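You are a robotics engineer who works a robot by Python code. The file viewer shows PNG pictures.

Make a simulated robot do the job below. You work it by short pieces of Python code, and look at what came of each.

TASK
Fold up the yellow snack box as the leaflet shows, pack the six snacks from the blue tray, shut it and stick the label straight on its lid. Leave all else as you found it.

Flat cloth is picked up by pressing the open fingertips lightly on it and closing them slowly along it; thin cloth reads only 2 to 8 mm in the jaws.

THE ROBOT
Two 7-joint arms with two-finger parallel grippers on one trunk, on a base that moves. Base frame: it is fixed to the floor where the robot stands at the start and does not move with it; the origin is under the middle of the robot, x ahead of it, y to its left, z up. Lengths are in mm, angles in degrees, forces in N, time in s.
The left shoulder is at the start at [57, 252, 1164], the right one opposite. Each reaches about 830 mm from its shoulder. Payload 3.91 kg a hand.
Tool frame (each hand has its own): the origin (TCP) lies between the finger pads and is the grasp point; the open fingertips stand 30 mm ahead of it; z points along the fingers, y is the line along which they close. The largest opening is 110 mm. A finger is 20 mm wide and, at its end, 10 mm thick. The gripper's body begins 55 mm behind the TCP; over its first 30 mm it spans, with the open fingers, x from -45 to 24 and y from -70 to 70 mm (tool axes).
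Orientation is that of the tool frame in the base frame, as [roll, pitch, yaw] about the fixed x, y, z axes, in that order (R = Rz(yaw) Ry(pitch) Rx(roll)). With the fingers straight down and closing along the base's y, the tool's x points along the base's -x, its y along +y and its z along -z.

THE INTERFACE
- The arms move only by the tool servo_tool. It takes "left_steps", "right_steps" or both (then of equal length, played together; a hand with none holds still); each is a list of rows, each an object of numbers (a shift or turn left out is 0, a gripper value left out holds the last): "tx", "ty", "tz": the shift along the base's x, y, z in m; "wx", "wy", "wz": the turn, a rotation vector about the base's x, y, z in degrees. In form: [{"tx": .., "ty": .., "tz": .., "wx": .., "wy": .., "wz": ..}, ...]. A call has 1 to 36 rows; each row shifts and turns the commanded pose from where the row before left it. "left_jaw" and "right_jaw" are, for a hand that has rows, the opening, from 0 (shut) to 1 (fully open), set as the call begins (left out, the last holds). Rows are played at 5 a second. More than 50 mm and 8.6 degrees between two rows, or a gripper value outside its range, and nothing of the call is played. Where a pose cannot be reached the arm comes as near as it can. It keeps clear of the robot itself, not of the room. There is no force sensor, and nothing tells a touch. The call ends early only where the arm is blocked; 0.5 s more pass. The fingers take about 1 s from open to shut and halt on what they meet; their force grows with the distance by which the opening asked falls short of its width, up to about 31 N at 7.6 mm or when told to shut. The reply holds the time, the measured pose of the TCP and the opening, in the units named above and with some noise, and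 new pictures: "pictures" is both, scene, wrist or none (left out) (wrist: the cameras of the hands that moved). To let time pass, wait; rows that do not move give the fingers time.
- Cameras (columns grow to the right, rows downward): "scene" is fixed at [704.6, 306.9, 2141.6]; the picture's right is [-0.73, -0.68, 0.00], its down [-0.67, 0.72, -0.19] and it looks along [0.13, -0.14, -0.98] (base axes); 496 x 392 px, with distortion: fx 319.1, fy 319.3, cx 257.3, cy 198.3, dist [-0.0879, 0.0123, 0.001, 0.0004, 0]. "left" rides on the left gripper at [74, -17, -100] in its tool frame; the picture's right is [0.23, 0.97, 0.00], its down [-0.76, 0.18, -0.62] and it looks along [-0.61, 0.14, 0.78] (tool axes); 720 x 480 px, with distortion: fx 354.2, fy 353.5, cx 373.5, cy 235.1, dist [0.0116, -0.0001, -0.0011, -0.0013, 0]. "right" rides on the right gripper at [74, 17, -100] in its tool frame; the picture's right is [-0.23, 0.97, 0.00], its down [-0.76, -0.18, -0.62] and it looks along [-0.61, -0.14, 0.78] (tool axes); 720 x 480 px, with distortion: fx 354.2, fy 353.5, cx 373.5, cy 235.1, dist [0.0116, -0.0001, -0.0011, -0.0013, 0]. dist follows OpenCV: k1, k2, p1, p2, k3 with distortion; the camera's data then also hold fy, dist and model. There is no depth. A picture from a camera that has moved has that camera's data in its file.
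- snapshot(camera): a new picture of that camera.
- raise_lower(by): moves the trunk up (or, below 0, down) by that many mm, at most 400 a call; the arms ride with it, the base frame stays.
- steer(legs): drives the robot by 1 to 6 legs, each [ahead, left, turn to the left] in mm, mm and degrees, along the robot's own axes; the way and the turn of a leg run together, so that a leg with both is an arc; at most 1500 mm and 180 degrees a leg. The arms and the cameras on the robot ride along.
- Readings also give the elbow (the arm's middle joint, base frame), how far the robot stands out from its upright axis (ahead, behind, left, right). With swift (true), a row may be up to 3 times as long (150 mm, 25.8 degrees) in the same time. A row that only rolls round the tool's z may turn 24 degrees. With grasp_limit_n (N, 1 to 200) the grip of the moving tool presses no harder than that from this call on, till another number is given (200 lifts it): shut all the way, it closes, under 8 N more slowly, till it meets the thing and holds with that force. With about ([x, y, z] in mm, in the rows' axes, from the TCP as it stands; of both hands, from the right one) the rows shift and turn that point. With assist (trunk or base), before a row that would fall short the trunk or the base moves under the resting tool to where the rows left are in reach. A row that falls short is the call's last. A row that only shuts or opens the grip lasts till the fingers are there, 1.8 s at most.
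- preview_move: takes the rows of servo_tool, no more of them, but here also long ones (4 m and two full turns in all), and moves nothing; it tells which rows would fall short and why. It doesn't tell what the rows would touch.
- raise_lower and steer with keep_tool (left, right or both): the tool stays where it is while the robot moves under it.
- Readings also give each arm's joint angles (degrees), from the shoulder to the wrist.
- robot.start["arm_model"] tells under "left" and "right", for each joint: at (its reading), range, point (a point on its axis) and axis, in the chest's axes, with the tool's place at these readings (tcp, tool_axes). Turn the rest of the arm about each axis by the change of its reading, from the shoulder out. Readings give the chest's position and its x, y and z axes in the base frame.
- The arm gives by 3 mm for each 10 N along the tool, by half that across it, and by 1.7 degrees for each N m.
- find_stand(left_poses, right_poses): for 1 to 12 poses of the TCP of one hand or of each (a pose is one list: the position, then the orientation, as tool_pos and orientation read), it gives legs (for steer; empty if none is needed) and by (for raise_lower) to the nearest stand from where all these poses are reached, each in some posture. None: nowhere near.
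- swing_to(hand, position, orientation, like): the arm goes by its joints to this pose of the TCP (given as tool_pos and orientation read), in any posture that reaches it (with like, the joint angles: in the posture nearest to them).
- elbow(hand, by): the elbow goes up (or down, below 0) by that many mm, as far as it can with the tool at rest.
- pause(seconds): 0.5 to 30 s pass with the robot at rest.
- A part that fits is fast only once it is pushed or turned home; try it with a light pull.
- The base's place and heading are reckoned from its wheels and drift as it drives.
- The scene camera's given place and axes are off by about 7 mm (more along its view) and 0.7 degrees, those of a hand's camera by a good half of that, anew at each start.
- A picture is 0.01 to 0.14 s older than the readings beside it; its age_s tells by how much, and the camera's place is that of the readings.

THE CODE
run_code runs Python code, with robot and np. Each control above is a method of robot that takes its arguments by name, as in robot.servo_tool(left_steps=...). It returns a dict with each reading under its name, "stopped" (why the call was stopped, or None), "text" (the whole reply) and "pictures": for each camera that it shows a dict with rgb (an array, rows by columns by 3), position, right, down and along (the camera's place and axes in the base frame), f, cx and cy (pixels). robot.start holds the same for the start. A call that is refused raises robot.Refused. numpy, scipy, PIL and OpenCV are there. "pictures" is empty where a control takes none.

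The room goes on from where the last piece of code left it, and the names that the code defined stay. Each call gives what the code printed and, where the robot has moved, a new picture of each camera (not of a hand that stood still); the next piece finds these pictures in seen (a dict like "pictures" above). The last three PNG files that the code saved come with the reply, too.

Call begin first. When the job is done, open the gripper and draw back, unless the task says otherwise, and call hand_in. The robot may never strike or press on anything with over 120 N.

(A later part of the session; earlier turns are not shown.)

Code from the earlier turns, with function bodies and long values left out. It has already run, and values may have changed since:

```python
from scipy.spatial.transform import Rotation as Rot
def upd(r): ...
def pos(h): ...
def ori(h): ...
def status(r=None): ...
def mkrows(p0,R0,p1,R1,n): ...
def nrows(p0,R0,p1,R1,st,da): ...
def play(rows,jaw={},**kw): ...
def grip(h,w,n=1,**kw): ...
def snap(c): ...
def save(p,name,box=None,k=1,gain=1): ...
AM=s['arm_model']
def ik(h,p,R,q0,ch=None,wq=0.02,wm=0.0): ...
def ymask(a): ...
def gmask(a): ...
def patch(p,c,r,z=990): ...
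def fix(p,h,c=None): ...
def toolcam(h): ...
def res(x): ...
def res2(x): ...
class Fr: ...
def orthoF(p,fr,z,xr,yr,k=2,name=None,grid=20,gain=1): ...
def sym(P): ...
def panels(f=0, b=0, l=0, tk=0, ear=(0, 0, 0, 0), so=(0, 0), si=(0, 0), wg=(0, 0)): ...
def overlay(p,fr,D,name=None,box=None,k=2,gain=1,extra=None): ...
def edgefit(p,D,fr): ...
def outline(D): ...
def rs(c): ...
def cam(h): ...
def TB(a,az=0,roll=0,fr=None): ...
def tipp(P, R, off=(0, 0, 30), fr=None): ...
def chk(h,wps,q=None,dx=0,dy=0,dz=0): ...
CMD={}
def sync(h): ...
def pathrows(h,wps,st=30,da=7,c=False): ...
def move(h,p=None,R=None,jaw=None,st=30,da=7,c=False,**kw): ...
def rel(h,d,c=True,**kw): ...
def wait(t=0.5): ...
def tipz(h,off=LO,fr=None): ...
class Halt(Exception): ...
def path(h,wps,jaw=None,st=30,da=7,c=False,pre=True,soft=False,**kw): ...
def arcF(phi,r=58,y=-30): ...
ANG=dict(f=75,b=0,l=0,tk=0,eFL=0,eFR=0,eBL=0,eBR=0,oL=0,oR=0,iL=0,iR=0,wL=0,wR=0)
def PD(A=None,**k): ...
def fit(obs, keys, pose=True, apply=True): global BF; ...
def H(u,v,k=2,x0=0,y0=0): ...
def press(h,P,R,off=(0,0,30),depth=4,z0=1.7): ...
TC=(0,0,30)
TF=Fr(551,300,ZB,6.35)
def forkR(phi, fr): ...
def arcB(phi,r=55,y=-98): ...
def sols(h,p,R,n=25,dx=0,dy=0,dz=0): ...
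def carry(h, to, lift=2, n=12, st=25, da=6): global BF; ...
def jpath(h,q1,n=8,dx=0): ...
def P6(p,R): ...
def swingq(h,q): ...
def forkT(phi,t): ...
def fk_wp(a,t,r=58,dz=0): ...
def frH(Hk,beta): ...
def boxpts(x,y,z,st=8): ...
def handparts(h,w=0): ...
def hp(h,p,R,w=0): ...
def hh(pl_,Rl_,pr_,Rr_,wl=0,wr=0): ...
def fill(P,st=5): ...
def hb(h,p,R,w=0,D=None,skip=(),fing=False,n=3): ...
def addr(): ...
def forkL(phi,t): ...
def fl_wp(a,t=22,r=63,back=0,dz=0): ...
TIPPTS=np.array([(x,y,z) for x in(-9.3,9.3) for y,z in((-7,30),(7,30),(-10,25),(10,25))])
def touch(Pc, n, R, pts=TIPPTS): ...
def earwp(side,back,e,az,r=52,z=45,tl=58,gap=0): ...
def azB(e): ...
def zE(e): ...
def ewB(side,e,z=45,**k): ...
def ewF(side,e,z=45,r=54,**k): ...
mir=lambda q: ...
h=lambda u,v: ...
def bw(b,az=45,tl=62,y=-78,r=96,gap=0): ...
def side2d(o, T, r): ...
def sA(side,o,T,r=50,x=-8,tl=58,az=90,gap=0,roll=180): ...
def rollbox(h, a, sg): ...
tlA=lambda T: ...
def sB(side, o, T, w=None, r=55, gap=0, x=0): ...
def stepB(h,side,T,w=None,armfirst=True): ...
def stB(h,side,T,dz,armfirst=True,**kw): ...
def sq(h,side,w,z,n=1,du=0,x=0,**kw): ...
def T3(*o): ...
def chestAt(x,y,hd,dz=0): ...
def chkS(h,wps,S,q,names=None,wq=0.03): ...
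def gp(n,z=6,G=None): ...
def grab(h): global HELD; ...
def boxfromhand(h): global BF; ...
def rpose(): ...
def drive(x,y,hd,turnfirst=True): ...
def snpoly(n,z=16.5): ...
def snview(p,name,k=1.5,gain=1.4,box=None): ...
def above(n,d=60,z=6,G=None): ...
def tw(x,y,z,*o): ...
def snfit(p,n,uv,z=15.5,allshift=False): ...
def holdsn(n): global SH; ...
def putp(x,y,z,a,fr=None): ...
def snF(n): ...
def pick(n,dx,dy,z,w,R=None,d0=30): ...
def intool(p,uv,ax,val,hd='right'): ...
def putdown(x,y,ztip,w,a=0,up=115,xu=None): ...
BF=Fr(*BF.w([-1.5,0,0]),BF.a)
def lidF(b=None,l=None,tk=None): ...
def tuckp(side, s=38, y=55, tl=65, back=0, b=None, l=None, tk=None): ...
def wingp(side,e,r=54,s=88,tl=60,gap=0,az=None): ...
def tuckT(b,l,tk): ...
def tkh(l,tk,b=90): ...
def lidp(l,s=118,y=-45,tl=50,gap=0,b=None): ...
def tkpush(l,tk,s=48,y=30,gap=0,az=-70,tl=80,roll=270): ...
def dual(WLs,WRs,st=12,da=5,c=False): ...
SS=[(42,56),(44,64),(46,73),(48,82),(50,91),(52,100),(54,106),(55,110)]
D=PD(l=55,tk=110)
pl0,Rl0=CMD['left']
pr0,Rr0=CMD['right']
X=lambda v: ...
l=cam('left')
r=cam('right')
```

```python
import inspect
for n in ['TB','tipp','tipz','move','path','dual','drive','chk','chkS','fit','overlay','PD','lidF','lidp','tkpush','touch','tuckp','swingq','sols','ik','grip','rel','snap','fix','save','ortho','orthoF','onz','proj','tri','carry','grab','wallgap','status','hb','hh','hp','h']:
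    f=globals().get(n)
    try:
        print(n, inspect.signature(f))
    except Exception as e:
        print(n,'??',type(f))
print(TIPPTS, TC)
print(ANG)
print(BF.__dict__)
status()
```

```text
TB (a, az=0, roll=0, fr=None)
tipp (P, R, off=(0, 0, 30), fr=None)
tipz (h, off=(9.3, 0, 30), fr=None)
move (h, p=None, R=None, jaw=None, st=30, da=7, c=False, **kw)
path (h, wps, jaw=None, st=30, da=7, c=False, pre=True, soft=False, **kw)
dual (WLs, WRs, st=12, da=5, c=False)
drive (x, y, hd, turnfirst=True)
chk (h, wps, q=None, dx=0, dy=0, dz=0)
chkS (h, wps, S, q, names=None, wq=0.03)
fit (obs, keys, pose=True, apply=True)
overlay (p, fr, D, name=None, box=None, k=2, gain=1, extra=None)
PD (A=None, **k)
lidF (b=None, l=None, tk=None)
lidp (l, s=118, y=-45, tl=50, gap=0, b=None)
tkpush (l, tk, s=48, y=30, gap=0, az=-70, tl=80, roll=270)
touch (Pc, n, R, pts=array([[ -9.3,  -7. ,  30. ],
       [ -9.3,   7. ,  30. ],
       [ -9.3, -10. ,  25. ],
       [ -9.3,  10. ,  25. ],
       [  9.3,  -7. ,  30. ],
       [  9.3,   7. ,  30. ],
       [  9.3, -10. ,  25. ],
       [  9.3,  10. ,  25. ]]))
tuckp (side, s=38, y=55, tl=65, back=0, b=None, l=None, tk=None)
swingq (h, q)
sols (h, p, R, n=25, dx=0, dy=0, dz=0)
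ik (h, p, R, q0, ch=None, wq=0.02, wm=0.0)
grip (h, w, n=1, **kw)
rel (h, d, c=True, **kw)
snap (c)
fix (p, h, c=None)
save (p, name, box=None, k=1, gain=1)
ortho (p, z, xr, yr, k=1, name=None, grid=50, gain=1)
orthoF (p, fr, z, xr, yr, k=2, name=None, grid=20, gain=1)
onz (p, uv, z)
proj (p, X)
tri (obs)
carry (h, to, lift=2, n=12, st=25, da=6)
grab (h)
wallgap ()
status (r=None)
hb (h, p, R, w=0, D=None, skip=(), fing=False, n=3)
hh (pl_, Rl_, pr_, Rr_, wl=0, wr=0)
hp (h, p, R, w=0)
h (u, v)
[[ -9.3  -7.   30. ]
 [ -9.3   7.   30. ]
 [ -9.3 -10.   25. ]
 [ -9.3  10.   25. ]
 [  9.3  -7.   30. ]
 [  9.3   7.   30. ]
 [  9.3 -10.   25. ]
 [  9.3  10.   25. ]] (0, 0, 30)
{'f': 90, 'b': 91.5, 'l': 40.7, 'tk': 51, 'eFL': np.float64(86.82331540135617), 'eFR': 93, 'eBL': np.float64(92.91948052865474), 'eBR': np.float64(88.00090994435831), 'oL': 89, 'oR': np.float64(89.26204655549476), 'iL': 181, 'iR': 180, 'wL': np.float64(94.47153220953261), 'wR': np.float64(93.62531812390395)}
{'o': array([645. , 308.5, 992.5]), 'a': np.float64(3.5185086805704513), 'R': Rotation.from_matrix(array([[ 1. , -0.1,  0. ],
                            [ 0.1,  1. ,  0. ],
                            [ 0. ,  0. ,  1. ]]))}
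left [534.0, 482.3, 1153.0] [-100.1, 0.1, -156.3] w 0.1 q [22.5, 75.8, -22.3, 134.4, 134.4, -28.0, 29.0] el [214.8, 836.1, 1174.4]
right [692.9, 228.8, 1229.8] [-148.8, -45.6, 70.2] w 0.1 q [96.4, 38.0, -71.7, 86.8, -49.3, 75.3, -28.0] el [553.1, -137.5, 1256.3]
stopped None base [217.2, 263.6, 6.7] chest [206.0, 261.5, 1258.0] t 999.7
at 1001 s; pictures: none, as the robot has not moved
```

```python
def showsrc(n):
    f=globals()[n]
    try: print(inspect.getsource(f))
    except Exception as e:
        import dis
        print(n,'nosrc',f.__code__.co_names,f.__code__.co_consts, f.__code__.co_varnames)
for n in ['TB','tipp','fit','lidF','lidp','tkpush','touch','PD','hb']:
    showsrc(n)
l=fix(snap('left'),'left'); r=fix(snap('right'),'right'); s=snap('scene')
save(l,'l.png',k=1.5); save(r,'r.png',k=1.5); save(s,'s.png',k=2)
```

```text
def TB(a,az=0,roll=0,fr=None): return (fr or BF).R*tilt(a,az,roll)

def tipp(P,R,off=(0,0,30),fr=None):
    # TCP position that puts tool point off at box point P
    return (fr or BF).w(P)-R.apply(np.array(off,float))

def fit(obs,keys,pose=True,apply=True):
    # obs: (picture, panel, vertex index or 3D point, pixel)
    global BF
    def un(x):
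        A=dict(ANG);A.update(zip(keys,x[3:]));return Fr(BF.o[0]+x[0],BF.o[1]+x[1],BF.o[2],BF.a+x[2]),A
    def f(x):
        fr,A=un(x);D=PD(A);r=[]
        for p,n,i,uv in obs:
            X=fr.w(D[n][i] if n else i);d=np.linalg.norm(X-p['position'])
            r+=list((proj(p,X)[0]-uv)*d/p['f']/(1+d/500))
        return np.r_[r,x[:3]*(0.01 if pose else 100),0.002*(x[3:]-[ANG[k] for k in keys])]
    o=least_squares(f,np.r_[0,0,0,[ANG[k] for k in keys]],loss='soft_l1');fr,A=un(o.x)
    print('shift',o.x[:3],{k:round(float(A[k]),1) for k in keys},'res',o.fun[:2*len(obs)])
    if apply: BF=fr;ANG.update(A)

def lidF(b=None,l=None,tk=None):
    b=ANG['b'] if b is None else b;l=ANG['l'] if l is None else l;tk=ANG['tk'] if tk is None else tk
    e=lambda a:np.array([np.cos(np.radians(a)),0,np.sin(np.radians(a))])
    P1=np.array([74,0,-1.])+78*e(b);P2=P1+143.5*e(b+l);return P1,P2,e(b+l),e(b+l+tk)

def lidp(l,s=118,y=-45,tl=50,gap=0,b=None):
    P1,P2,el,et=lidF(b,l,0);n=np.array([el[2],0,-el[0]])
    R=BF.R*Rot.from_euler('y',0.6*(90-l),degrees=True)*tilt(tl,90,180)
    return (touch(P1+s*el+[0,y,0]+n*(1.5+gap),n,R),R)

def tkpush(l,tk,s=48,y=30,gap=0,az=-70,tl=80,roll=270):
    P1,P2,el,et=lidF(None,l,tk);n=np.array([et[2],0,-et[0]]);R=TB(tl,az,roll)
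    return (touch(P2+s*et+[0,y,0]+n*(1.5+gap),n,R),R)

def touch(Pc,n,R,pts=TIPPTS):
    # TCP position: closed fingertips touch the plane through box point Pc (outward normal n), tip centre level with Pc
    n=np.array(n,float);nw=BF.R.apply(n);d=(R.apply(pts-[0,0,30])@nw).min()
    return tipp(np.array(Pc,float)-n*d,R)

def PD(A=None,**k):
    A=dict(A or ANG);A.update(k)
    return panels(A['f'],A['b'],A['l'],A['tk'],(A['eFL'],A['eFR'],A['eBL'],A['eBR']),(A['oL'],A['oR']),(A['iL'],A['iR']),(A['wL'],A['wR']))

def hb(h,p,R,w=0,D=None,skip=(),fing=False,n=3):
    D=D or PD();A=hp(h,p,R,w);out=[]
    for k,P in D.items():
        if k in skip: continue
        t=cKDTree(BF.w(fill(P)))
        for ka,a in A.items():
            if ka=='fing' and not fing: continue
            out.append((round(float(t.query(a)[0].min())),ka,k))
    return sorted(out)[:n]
at 1001 s; pictures: l.png, r.png, s.png
```

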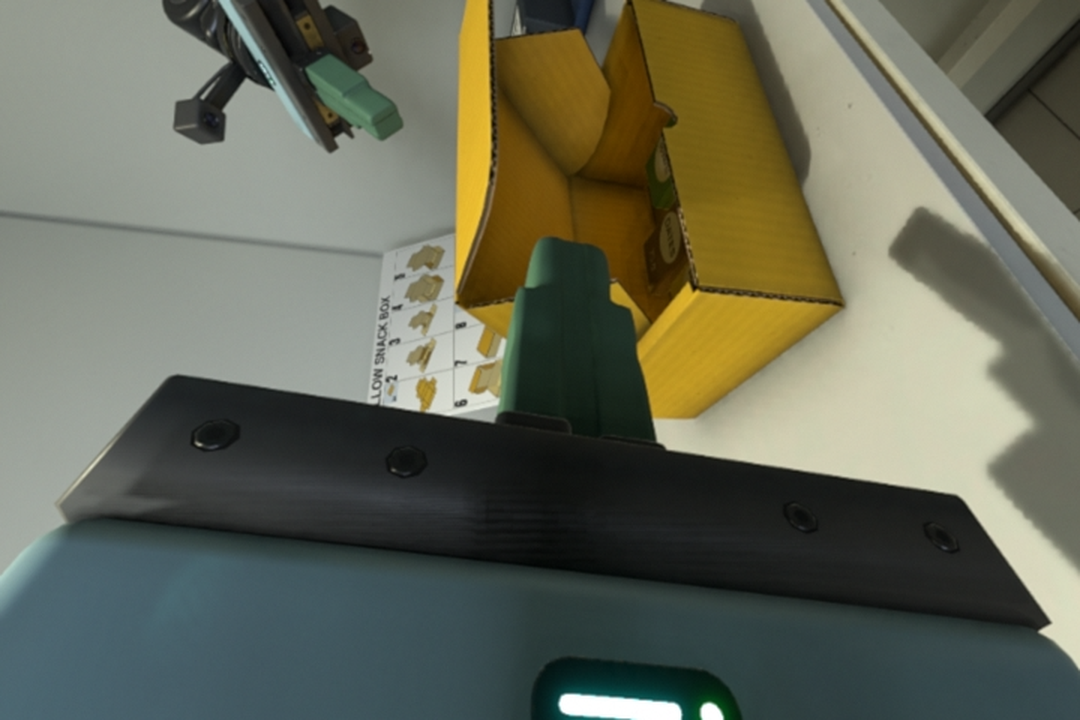

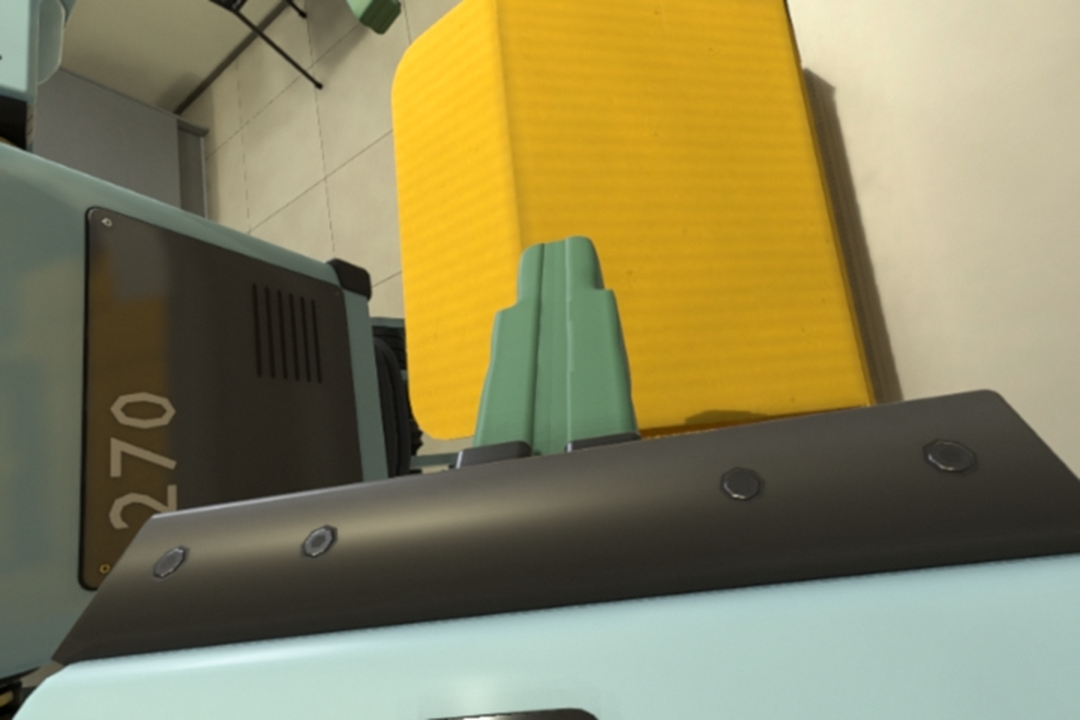

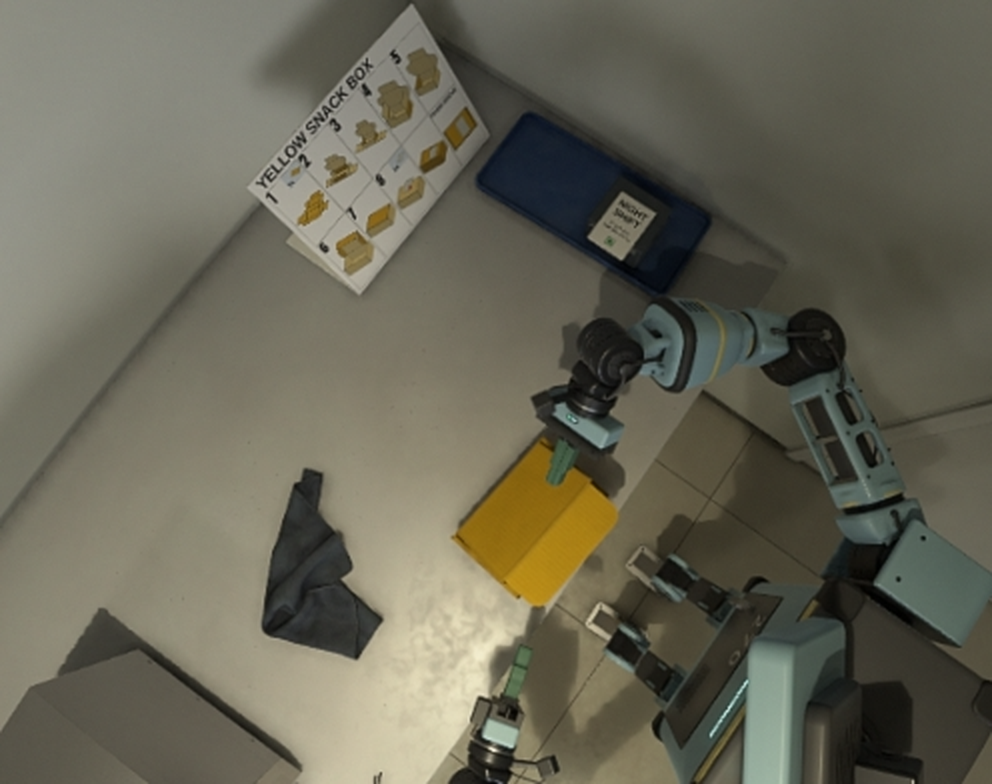

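```python
D=PD()
for k in D: print(k, np.round(D[k],1).tolist())
obs=[(l,'f',1,h(629,0)),(l,'f',2,h(695,288)),(l,'oL',0,h(845,305)),(l,'oL',3,h(694,417)),(l,'oR',0,h(738,20)),(l,'l',2,h(457,301)),(l,'wR',5,h(581,30)),(l,'wR',4,h(610,90)),(l,'b',1,h(570,177)),(l,'wL',5,h(616,281)),(r,'b',1,h(870,405))]
fit(obs,['b','l','wL','wR'])
print(BF.o,BF.a,TF.l(BF.o) if hasattr(TF,'l') else dir(TF))
overlay(l,BF,PD(),'l.png',k=1.5); overlay(r,BF,PD(),'r.png',k=1.5)
```

```text
base [[-74.0, -113.5, 0.0], [74.0, -113.5, 0.0], [74.0, 113.5, 0.0], [-74.0, 113.5, 0.0]]
f [[-74.0, -110.5, -1.0], [-74.0, -110.5, 76.0], [-74.0, 110.5, 76.0], [-74.0, 110.5, -1.0]]
b [[74.0, -110.5, -1.0], [72.0, -110.5, 77.0], [72.0, 110.5, 77.0], [74.0, 110.5, -1.0]]
l [[72.0, -103.5, 77.0], [-24.4, -103.5, 183.3], [-24.4, 103.5, 183.3], [72.0, 103.5, 77.0]]
t [[-24.4, -99.0, 183.3], [-79.3, -99.0, 180.2], [-92.3, -93.0, 179.5], [-97.3, -80.0, 179.2], [-97.3, 80.0, 179.2], [-92.3, 93.0, 179.5], [-79.3, 99.0, 180.2], [-24.4, 99.0, 183.3]]
eFL [[-74.0, 110.5, 2.0], [-8.1, 114.2, 2.0], [-4.1, 114.4, 6.0], [-4.1, 114.4, 58.0], [-29.1, 113.0, 71.0], [-74.0, 110.5, 74.0]]
eBL [[73.9, 110.5, 2.0], [8.0, 107.1, 0.3], [3.9, 106.9, 4.2], [2.6, 106.9, 56.1], [27.2, 108.2, 69.8], [72.0, 110.5, 74.0]]
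oL [[-75.0, 113.5, -1.0], [-75.0, 114.9, 77.5], [75.0, 114.9, 77.5], [75.0, 113.5, -1.0]]
iL [[-71.0, 107.9, 77.5], [-69.0, 107.9, 2.0], [69.0, 107.9, 2.0], [71.0, 107.9, 77.5]]
wL [[70.6, 103.5, 78.5], [56.1, 102.3, 70.7], [34.8, 100.8, 67.5], [10.8, 99.6, 70.2], [-20.6, 98.2, 78.1], [-54.2, 98.2, 115.1], [-20.1, 103.5, 178.5]]
eFR [[-74.0, -110.5, 2.0], [-8.1, -107.0, 2.0], [-4.1, -106.8, 6.0], [-4.1, -106.8, 58.0], [-29.1, -108.1, 71.0], [-74.0, -110.5, 74.0]]
eBR [[73.9, -110.5, 2.0], [8.0, -112.8, 0.3], [3.9, -112.9, 4.2], [2.5, -112.9, 56.1], [27.2, -112.1, 69.8], [72.0, -110.5, 74.0]]
oR [[-75.0, -113.5, -1.0], [-75.0, -114.5, 77.5], [75.0, -114.5, 77.5], [75.0, -113.5, -1.0]]
iR [[-71.0, -107.5, 77.6], [-69.0, -106.5, 2.1], [69.0, -106.5, 2.1], [71.0, -107.5, 77.6]]
wR [[70.6, -103.5, 78.5], [56.1, -102.5, 70.7], [34.7, -101.4, 67.5], [10.8, -100.3, 70.1], [-20.6, -99.2, 78.1], [-54.2, -99.2, 115.1], [-20.1, -103.5, 178.5]]
shift [32.3  0.1 -1.8] {'b': 93.4, 'l': 42.0, 'wL': 92.6, 'wR': 98.6} res [ 1.2  0.   1.5 -0.6  0.3  0.3  0.3  1.3 -0.3  1.6  0.2  0.8 -1.  -0.4  0.4  0.3 -1.1 -2.4  0.5 -0.1  0.3  6.1]
[677.3 308.6 992.5] 1.7604842954439262 [126.4  -5.4   0. ]
at 1001 s; pictures: l.png, r.png
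```

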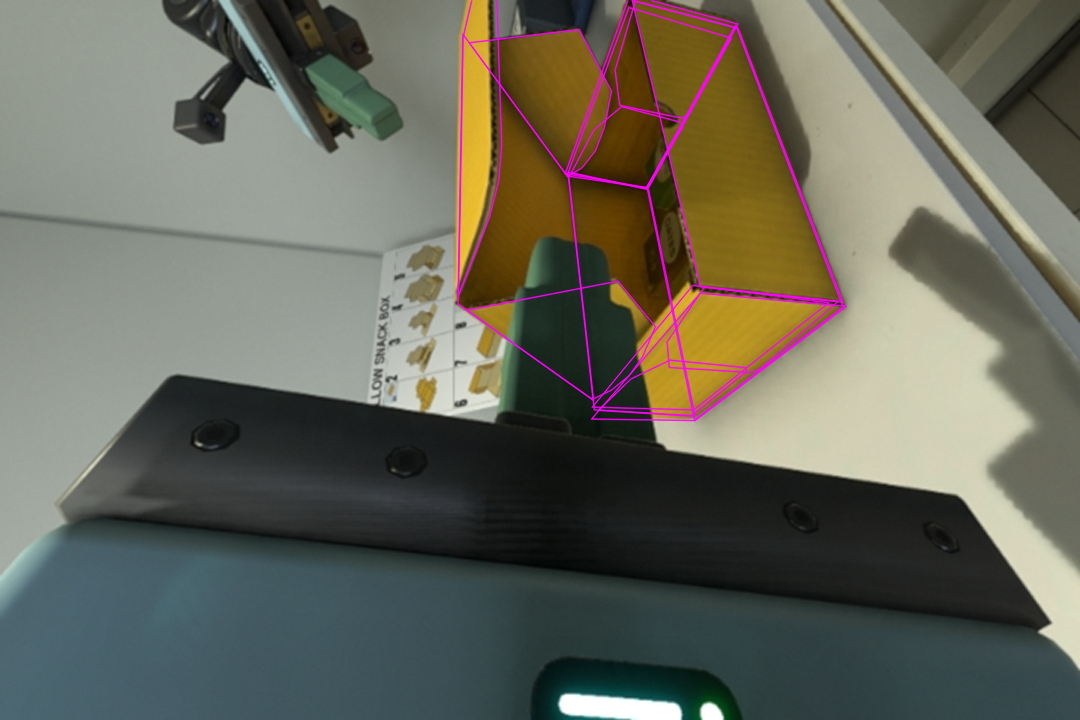

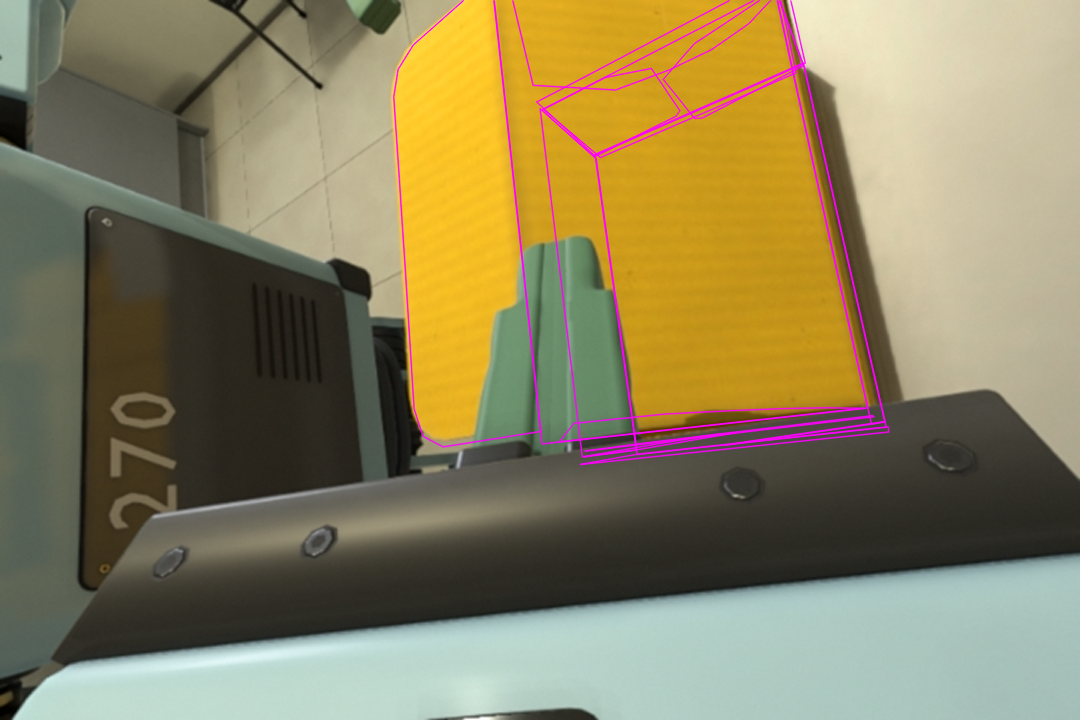

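```python
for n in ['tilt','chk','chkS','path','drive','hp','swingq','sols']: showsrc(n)
print(TB(0,0,0).as_matrix(), TB(60,-68,270).as_matrix())
```

```text
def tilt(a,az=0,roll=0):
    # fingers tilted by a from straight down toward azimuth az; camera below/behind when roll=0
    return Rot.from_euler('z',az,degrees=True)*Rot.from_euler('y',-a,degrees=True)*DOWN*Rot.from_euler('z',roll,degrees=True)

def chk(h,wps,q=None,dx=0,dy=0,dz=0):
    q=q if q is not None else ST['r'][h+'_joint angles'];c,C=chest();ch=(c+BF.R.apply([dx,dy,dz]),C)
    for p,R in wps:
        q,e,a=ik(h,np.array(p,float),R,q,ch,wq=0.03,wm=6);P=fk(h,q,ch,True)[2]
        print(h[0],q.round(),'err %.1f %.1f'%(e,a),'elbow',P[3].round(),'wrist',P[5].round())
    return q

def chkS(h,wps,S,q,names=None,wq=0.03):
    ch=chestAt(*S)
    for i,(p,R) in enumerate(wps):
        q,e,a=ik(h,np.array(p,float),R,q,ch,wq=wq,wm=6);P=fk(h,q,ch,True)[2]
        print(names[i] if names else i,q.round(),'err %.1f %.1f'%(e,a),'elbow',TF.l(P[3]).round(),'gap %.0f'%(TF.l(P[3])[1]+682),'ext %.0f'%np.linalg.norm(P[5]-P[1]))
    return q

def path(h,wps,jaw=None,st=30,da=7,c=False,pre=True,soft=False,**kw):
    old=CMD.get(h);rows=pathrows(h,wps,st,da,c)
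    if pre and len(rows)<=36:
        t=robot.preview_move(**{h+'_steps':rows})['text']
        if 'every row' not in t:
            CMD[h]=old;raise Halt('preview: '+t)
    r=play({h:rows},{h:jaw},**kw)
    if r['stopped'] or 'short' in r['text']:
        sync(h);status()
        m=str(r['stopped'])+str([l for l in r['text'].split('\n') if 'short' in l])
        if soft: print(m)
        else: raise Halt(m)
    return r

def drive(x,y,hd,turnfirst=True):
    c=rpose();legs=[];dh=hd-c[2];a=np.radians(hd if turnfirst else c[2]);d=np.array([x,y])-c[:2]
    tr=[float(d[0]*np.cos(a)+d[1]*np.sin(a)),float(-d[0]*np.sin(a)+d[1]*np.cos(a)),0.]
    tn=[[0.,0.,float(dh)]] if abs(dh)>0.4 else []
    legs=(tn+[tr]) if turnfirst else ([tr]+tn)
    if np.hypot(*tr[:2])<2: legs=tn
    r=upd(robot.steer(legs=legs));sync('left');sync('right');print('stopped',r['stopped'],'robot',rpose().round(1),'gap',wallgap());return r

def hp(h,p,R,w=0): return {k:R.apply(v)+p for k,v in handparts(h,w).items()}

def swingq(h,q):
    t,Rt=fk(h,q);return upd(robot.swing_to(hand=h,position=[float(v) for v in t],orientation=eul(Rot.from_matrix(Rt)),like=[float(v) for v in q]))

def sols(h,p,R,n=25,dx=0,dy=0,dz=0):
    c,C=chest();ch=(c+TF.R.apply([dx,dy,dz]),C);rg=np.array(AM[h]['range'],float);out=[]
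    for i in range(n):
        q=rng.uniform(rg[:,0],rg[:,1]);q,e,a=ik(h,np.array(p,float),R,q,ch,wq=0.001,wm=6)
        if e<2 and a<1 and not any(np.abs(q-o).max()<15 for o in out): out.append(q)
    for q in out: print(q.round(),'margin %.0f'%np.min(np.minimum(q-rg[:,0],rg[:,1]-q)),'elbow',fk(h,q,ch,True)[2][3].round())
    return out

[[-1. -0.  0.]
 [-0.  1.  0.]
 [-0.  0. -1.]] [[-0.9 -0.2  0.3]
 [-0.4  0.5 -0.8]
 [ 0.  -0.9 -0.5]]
at 1001 s; pictures: none, as the robot has not moved
```

```python
print(AM['right']['range'])
for a,az,roll in [(0,0,0),(12,0,0),(20,0,0),(30,90,90),(30,90,270),(0,0,180)]:
    R=TB(a,az,roll)
    p=tipp([86,25,52],R)
    print(a,az,roll,R.as_matrix()[:,1].round(2),hb('right',p,R,80,fing=True))
    chk('right',[(p+[0,0,100],R),(p,R)])
def cpt(th,tk,s=50,y=25):
    P1,P2,el,et=lidF(None,th-ANG['b'],tk);n=np.array([et[2],0,-et[0]])
    return P2+s*et+[0,y,0]+1.5*n,n,P2+73*et
RL=TB(60,-68,270)
for th,tk in [(135.4,51),(141,58),(143,70),(145,80),(146,90),(147,100),(147,108),(151,109),(154,108)]:
    c,n,tip=cpt(th,tk)
    nw=BF.R.apply(n);d=RL.apply(TIPPTS)@nw;i=d.argmin()
    p=tipp(c,RL,TIPPTS[i])
    print(th,tk,c.round(1),tip.round(1),TIPPTS[i],(d-d.min()).round(1),hb('left',p,RL,0,PD(l=th-ANG['b'],tk=tk)))
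    q=chk('left',[(p,RL)])
```

```text
[[-66.0, 170.0], [-23.0, 147.0], [-147.0, 147.0], [2.0, 144.0], [-164.0, 164.0], [-115.0, 115.0], [-172.0, 172.0]]
0 0 0 [-0.  1.  0.] [(6, 'cam', 'l'), (6, 'fing', 'b'), (7, 'fing', 'l')]
r [ 113.   -3.  -98.   47.  -73.   94. -126.] err 0.2 0.0 elbow [ 567.   99. 1335.] wrist [ 762.  336. 1364.]
r [ 103.   -1.  -99.   52.  -81.   86. -123.] err 0.1 0.0 elbow [ 579.   88. 1280.] wrist [ 762.  336. 1264.]
12 0 0 [-0.  1.  0.] [(2, 'cam', 'l'), (2, 'cam', 't'), (2, 'fing', 'b')]
r [ 115.    3.  -98.   65.  -83.   86. -114.] err 0.1 0.0 elbow [ 571.   63. 1347.] wrist [ 717.  335. 1360.]
r [ 105.    4. -100.   68.  -91.   79. -110.] err 0.0 0.0 elbow [ 584.   58. 1289.] wrist [ 717.  335. 1260.]
20 0 0 [-0.  1.  0.] [(1, 'cam', 't'), (1, 'fing', 'b'), (1, 'fing', 'l')]
r [ 116.    5.  -99.   74.  -90.   82. -107.] err 0.1 0.0 elbow [ 572.   48. 1353.] wrist [ 687.  334. 1351.]
r [ 106.    6. -102.   77. -100.   76. -102.] err 0.0 0.0 elbow [ 584.   46. 1293.] wrist [ 687.  334. 1251.]
30 90 90 [-0.   0.9  0.5] [(1, 'cam', 'l'), (4, 'fing', 'b'), (5, 'body', 'l')]
r [ 102.   17.  -82.   70.  -73.   75. -123.] err 0.1 0.0 elbow [ 586.  -19. 1282.] wrist [ 766.  226. 1335.]
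r [  92.   18.  -84.   72.  -80.   67. -125.] err 0.0 0.0 elbow [ 585.  -24. 1225.] wrist [ 766.  226. 1235.]
30 90 270 [ 0.  -0.9 -0.5] [(4, 'fing', 'b'), (5, 'body', 'l'), (7, 'fing', 'l')]
r [106.  17. -88.  70. -68.  71.  56.] err 0.0 0.0 elbow [ 584.  -20. 1298.] wrist [ 766.  226. 1335.]
r [ 95.  18. -87.  71. -77.  65.  54.] err 0.0 0.0 elbow [ 585.  -24. 1235.] wrist [ 766.  226. 1235.]
0 0 180 [ 0. -1.  0.] [(6, 'fing', 'b'), (7, 'fing', 'l'), (23, 'body', 'l')]
r [ 114.   -4. -100.   46.  -71.   93.   54.] err 0.2 0.0 elbow [ 566.   99. 1340.] wrist [ 762.  336. 1364.]
r [ 104.   -2. -100.   52.  -80.   86.   57.] err 0.1 0.0 elbow [ 578.   89. 1282.] wrist [ 762.  336. 1264.]
135.4 51 [-82.6  25.  173.5] [-105.3    0.   169.5] [-9.3  7.  30. ] [11.8  0.  16.9  0.1 13.7  1.9 18.9  2.1] [(26, 'body', 't'), (55, 'body', 'l'), (61, 'body', 'wL')]
l [ 66.  43. -48. 132.  78. -60.  97.] err 0.1 0.0 elbow [ 404.  747. 1134.] wrist [ 510.  498. 1282.]
141 58 [-89.9  25.  152.3] [-111.1    0.   143.4] [-9.3  7.  30. ] [10.6  0.  15.8  0.6 16.2  5.6 21.4  6.2] [(27, 'body', 't'), (48, 'body', 'l'), (54, 'body', 'wL')]
l [ 61.  43. -47. 134.  75. -60.  96.] err 0.2 0.0 elbow [ 392.  746. 1115.] wrist [ 503.  498. 1261.]
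143 70 [-87.9  25.  137.3] [-106.4    0.   123.5] [-9.3  7.  30. ] [ 8.7  0.  13.6  1.1 18.1  9.4 23.  10.5] [(28, 'body', 't'), (40, 'body', 'l'), (46, 'body', 'wL')]
l [ 58.  42. -46. 134.  73. -59.  94.] err 0.2 0.0 elbow [ 386.  744. 1103.] wrist [ 505.  498. 1246.]
145 80 [-84.5  25.  124.9] [-99.7   0.  107.6] [-9.3  7.  30. ] [ 6.7  0.  11.1  1.5 18.9 12.2 23.3 13.7] [(25, 'body', 't'), (32, 'body', 'l'), (38, 'body', 'wL')]
l [ 56.  42. -46. 133.  72. -59.  92.] err 0.1 0.0 elbow [ 381.  742. 1094.] wrist [ 508.  498. 1233.]
146 90 [-78.8  25.  116.5] [-90.4   0.   96.6] [-9.3  7.  30. ] [ 4.6  0.   8.3  1.8 18.9 14.3 22.6 16.1] [(21, 'body', 't'), (24, 'body', 'l'), (30, 'body', 'wL')]
l [ 55.  42. -46. 131.  72. -58.  90.] err 0.1 0.0 elbow [ 379.  740. 1089.] wrist [ 514.  499. 1225.]
147 100 [-71.8  25.  109.6] [-79.5   0.   87.8] [-9.3  7.  30. ] [ 2.3  0.   5.3  2.  18.2 15.9 21.2 17.8] [(15, 'body', 'l'), (15, 'body', 't'), (21, 'body', 'wL')]
l [ 54.  41. -47. 130.  72. -57.  89.] err 0.1 0.0 elbow [ 378.  738. 1086.] wrist [ 521.  499. 1218.]
147 108 [-65.3  25.  107.1] [-69.8   0.   84.5] [-9.3  7.  30. ] [ 0.6  0.   2.9  2.1 17.3 16.7 19.6 18.7] [(8, 'body', 'l'), (8, 'body', 't'), (14, 'body', 'wL')]
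l [ 55.  41. -47. 128.  72. -57.  88.] err 0.1 0.0 elbow [ 380.  737. 1086.] wrist [ 527.  499. 1216.]
151 109 [-66.2  25.   97.5] [-68.8   0.   74.5] [-9.3 -7.  30. ] [ 0.   0.5  1.9  2.6 17.  17.5 18.9 19.6] [(4, 'body', 'l'), (6, 'body', 't'), (9, 'body', 'wL')]
l [ 50.  42. -46. 129.  71. -56.  84.] err 0.1 0.0 elbow [ 363.  740. 1073.] wrist [ 524.  505. 1194.]
154 108 [-68.   25.   90.5] [-69.7   0.   67.5] [-9.3 -7.  30. ] [ 0.   0.9  1.8  3.1 17.1 18.  18.8 20.1] [(2, 'body', 'l'), (5, 'body', 't'), (8, 'body', 'wL')]
l [ 49.  42. -46. 129.  71. -55.  84.] err 0.1 0.0 elbow [ 359.  739. 1068.] wrist [ 522.  505. 1187.]
at 1001 s; pictures: none, as the robot has not moved
```

```python
from scipy.spatial.transform import Slerp
def sweep(hn,wps,w=0,n=6,D=None,q=None):
    p0,R0=pos(hn),ori(hn);out=[]
    for p,R in wps:
        S=Slerp([0,1],Rot.concatenate([R0,R]))
        for t in np.linspace(0,1,n+1)[1:]:
            out.append((p0+(np.array(p)-p0)*t,S(t)))
        p0,R0=np.array(p),R
    for p,R in out: print(p.round(),hb(hn,p,R,w,D,fing=True,n=2))
    chk(hn,out[n-1::n],q)
sync('right');sync('left')
RB=TB(0,0,180)
pB=tipp([84.5,25,50],RB)
W=[(pB+BF.R.apply([15,0,150]),RB),(pB+BF.R.apply([15,0,20]),RB)]
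sweep('right',W,80)
path('right',W,jaw=80/110 if False else None,st=40,da=8)
grip('right',80)
status()
r=fix(snap('right'),'right'); overlay(r,BF,PD(),'r.png',k=1.5)
```

```text
[ 707.  247. 1229.] [(51, 'fing', 'l'), (51, 'fing', 't')]
[ 721.  265. 1227.] [(57, 'fing', 'l'), (57, 'fing', 't')]
[ 734.  283. 1226.] [(67, 'fing', 'l'), (68, 'fing', 't')]
[ 748.  301. 1225.] [(80, 'fing', 'l'), (84, 'fing', 't')]
[ 762.  319. 1224.] [(91, 'fing', 'l'), (102, 'fing', 'wL')]
[ 776.  337. 1222.] [(102, 'fing', 'l'), (106, 'fing', 'wL')]
[ 776.  337. 1201.] [(87, 'fing', 'l'), (91, 'fing', 'wL')]
[ 776.  337. 1179.] [(71, 'fing', 'l'), (77, 'fing', 'wL')]
[ 776.  337. 1157.] [(56, 'fing', 'l'), (62, 'fing', 'b')]
[ 776.  337. 1136.] [(40, 'fing', 'l'), (42, 'fing', 'b')]
[ 776.  337. 1114.] [(25, 'fing', 'b'), (25, 'fing', 'l')]
[ 776.  337. 1092.] [(20, 'fing', 'b'), (21, 'fing', 'l')]
r [117. -10. -99.  31. -70.  99.  46.] err 0.5 0.1 elbow [ 550.  134. 1352.] wrist [ 775.  336. 1412.]
r [105.  -4. -99.  45. -79.  88.  53.] err 0.1 0.0 elbow [ 574.  103. 1288.] wrist [ 776.  336. 1282.]
left [534.0, 482.3, 1152.9] [-100.1, 0.1, -156.3] w 0.1 q [22.5, 75.9, -22.2, 134.5, 134.5, -28.0, 29.0] el [210.5, 836.8, 1172.7]
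right [776.6, 337.6, 1092.9] [179.7, 0.2, 2.0] w 79.5 q [107.8, -5.3, -106.4, 43.6, -71.1, 85.4, 51.2] el [571.8, 111.8, 1300.5]
stopped None base [217.2, 263.6, 6.7] chest [206.4, 261.5, 1257.6] t 1005.4
at 1005 s; pictures: scene, right, r.png
```

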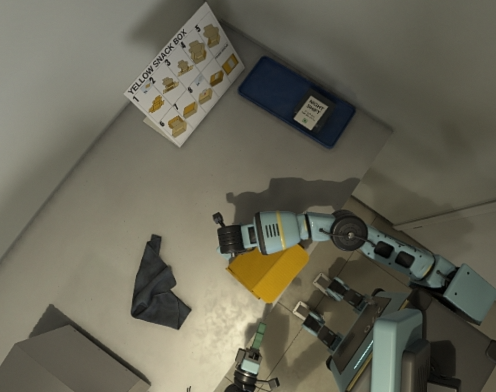

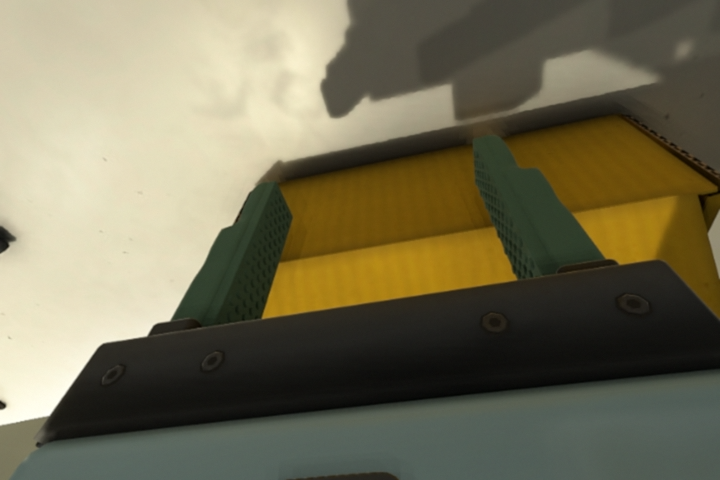

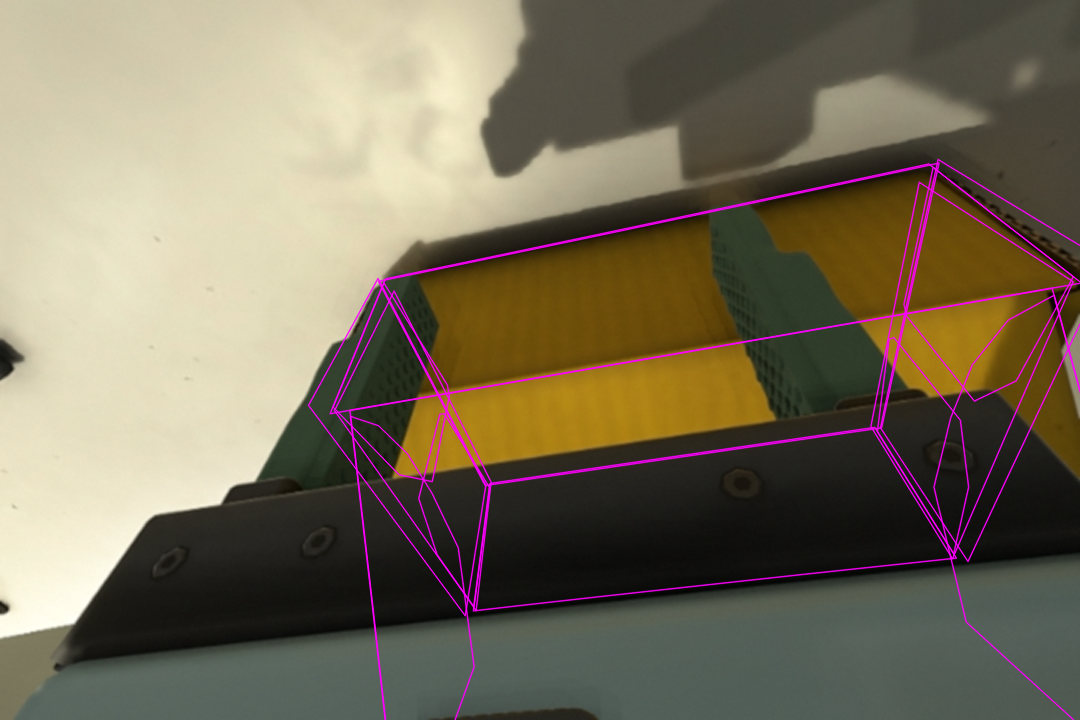

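```python
RB=TB(0,0,180)
pB=tipp([84.0,28,50],RB)
move('right',pB+BF.R.apply([6,0,0]),RB,c=True)
move('right',pB,RB,st=4,c=True)
RL=TB(65,-56,270);PIN=np.array([-9.3,7,30.])
def pinp(th,tk,s=50,y=30,gap=0):
    c,n,tip=cpt(th,tk,s,y);return (tipp(c+gap*n,RL,PIN),RL)
for th,tk in [(135.4,51),(143,70),(146,90),(147,108),(151,109),(154,108)]:
    p,R=pinp(th,tk);c,n,tip=cpt(th,tk);d=RL.apply(TIPPTS)@BF.R.apply(n)
    print(th,tk,(d-d.min()).round(1),hb('left',p,RL,0,PD(l=th-ANG['b'],tk=tk)),hh(p,R,pB,RB,0,80))
    chk('left',[(p,R)])
p,R=pinp(135.4,51,gap=15)
W=[(pos('left')+[10,0,70],ori('left')),(p+[0,60,20],R),(p,R)]
sweep('left',W,0,4)
```

```text
135.4 51 [12.5  0.2 17.5  0.  14.2  2.  19.2  1.7] [(31, 'body', 't'), (71, 'body', 'l'), (76, 'body', 'wL')] (117, 'fing', 'wrist')
l [ 54.  37. -38. 140.  58. -67. 110.] err 0.3 0.0 elbow [ 391.  722. 1078.] wrist [ 472.  490. 1265.]
143 70 [ 8.8  0.  13.9  1.3 17.2  8.4 22.3  9.7] [(36, 'body', 't'), (58, 'body', 'l'), (64, 'body', 'wL')] (123, 'fing', 'body')
l [ 45.  36. -37. 141.  53. -66. 105.] err 0.3 0.0 elbow [ 363.  713. 1043.] wrist [ 466.  490. 1229.]
146 90 [ 4.4  0.   8.6  2.3 17.1 12.8 21.4 15.1] [(35, 'body', 't'), (40, 'body', 'l'), (47, 'body', 'wL')] (114, 'fing', 'body')
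l [ 41.  35. -36. 139.  52. -64. 100.] err 0.2 0.0 elbow [ 350.  708. 1029.] wrist [ 476.  490. 1208.]
147 108 [ 0.1  0.   3.1  3.  15.  14.9 18.  17.9] [(24, 'body', 'l'), (25, 'body', 't'), (30, 'body', 'wL')] (101, 'fing', 'body')
l [ 41.  34. -37. 136.  52. -62.  98.] err 0.2 0.0 elbow [ 349.  705. 1026.] wrist [ 489.  491. 1199.]
151 109 [ 0.   1.1  2.6  4.1 15.2 16.2 17.8 19.3] [(20, 'body', 'l'), (21, 'body', 't'), (26, 'body', 'wL')] (103, 'fing', 'body')
l [ 39.  34. -36. 136.  52. -62.  96.] err 0.2 0.0 elbow [ 342.  702. 1019.] wrist [ 488.  490. 1189.]
154 108 [ 0.   1.5  2.5  4.6 15.3 16.8 17.7 19.9] [(18, 'body', 'l'), (19, 'body', 't'), (24, 'body', 'wL')] (107, 'fing', 'body')
l [ 37.  34. -36. 136.  51. -61.  95.] err 0.2 0.0 elbow [ 335.  701. 1014.] wrist [ 486.  490. 1182.]
[ 536.  482. 1170.] [(61, 'fing', 't'), (93, 'fing', 'wL')]
[ 539.  482. 1188.] [(63, 'fing', 't'), (96, 'fing', 'l')]
[ 542.  482. 1206.] [(67, 'fing', 't'), (96, 'fing', 'l')]
[ 544.  482. 1223.] [(75, 'fing', 't'), (99, 'fing', 'l')]
[ 551.  464. 1222.] [(59, 'fing', 't'), (86, 'fing', 'l')]
[ 557.  446. 1221.] [(46, 'fing', 't'), (73, 'fing', 'l')]
[ 564.  428. 1221.] [(37, 'fing', 't'), (64, 'fing', 'l')]
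[ 570.  410. 1220.] [(34, 'fing', 't'), (58, 'fing', 'l')]
[ 570.  395. 1215.] [(29, 'fing', 't'), (56, 'fing', 'l')]
[ 570.  380. 1210.] [(24, 'fing', 't'), (54, 'fing', 'l')]
[ 570.  365. 1205.] [(19, 'fing', 't'), (51, 'body', 't')]
[ 570.  350. 1200.] [(14, 'fing', 't'), (38, 'body', 't')]
l [ 28.  61.  -6. 134. 114. -46.  60.] err 0.1 0.0 elbow [ 248.  810. 1108.] wrist [ 469.  654. 1256.]
l [ 57.  49. -31. 140.  74. -63. 105.] err 0.2 0.0 elbow [ 358.  775. 1120.] wrist [ 470.  550. 1300.]
l [ 60.  39. -41. 140.  60. -66. 113.] err 0.2 0.0 elbow [ 400.  732. 1102.] wrist [ 470.  490. 1280.]
at 1007 s; pictures: scene, right
```

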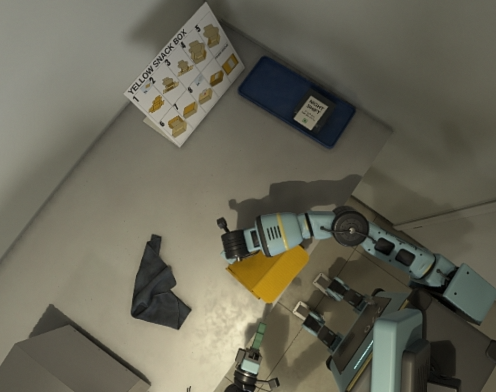

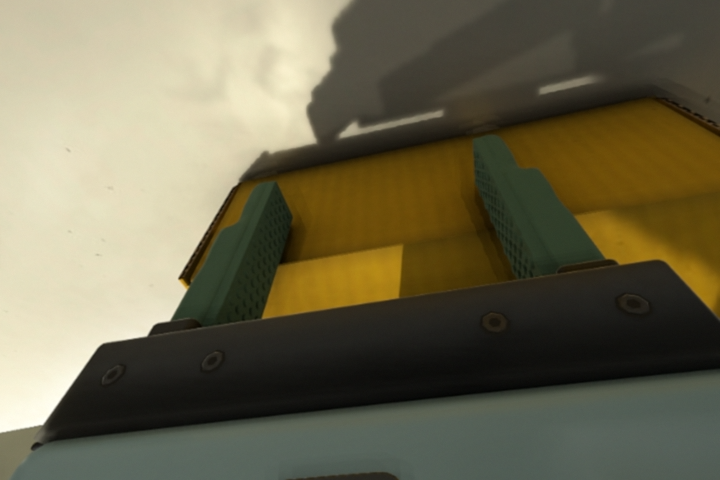

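```python
RL=TB(64,-60,270)
p,R=pinp(135.4,51,gap=15)
W=[(pos('left')+[10,0,70],ori('left')),(p+[0,60,20],R),(p,R)]
path('left',W,st=35,da=7)
sync('left');move('left',p,R,c=True)
status()
l=fix(snap('left'),'left'); overlay(l,BF,PD(),'l.png',k=1.5)
```

```text
left [573.1, 351.1, 1200.1] [-115.8, -0.2, -148.0] w 0.1 q [69.0, 46.4, -51.7, 137.9, 66.1, -54.4, 112.3] el [394.4, 760.9, 1151.4]
right [761.6, 338.7, 1073.0] [179.7, 0.2, 2.0] w 79.5 q [106.6, -3.4, -107.2, 50.1, -72.0, 82.5, 55.5] el [574.3, 99.2, 1297.4]
stopped None base [217.2, 263.5, 6.7] chest [206.2, 261.1, 1259.7] t 1009.5
at 1010 s; pictures: scene, left, l.png
```

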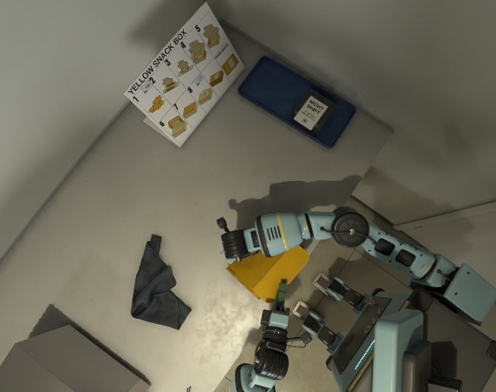

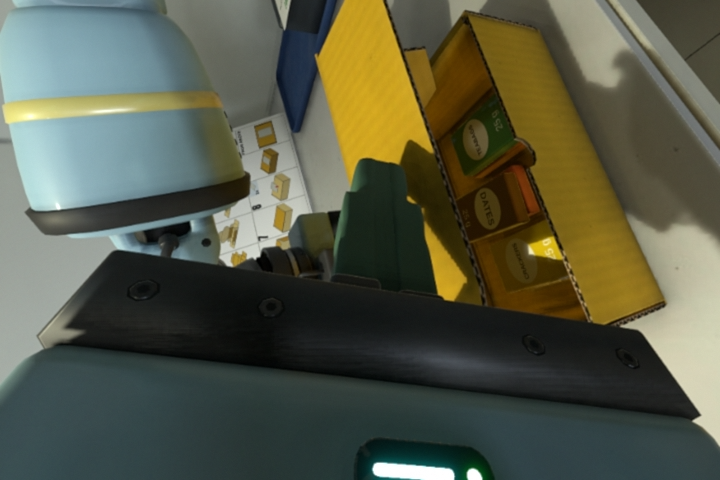

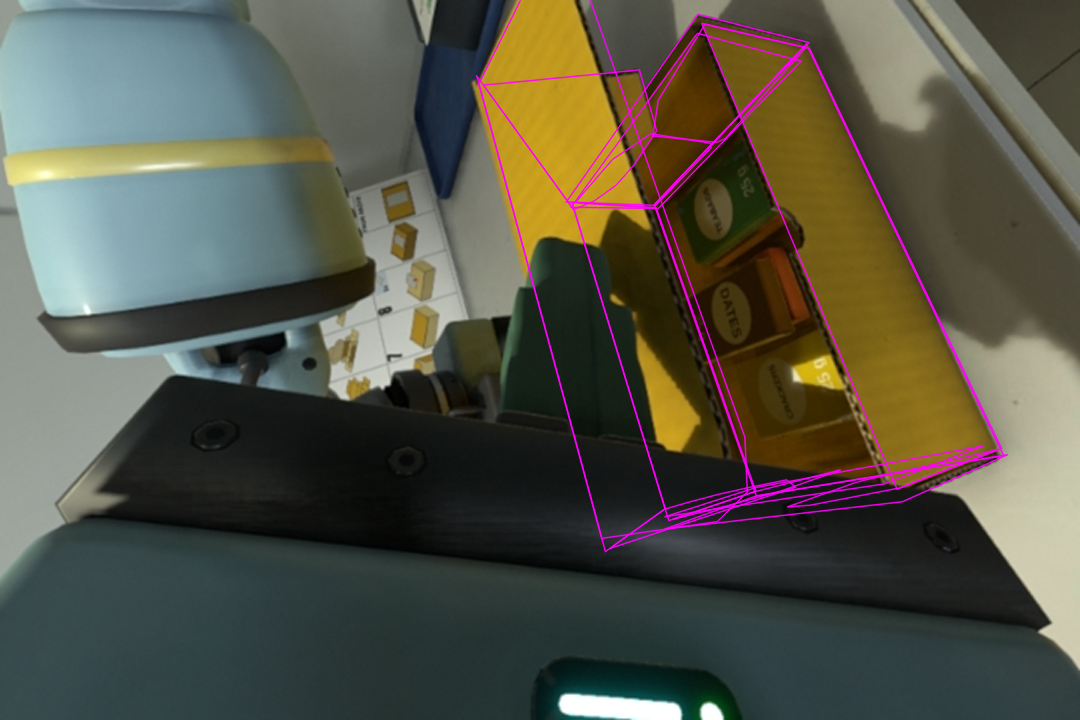

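```python
def pw(th,tk,dx=0,s=52,dz=0):
    p,R=pinp(th,tk,s);return (p+BF.R.apply([dx,0,dz]),R)
W=[pw(135,50),pw(139.5,56),pw(141.5,65,1),pw(143,76,2),pw(144,86,2),pw(145,93,2)]
path('left',W,st=12)
status()
l=fix(snap('left'),'left'); overlay(l,BF,PD(l=145-ANG['b'],tk=93),'l.png',k=1.5)
r=fix(snap('right'),'right'); overlay(r,BF,PD(l=145-ANG['b'],tk=93),'r.png',k=1.5)
```

```text
left [581.5, 350.8, 1129.2] [-116.0, 0.0, -148.6] w 0.1 q [60.3, 48.1, -57.1, 135.6, 58.6, -46.6, 106.4] el [368.8, 766.0, 1116.5]
right [762.3, 338.0, 1074.2] [179.9, 0.0, 1.8] w 79.6 q [106.9, -3.3, -107.1, 50.3, -72.1, 82.4, 55.8] el [573.1, 96.2, 1297.4]
stopped None base [217.2, 263.6, 6.7] chest [206.4, 261.4, 1259.3] t 1011.9
at 1012 s; pictures: scene, left, l.png, r.png
```

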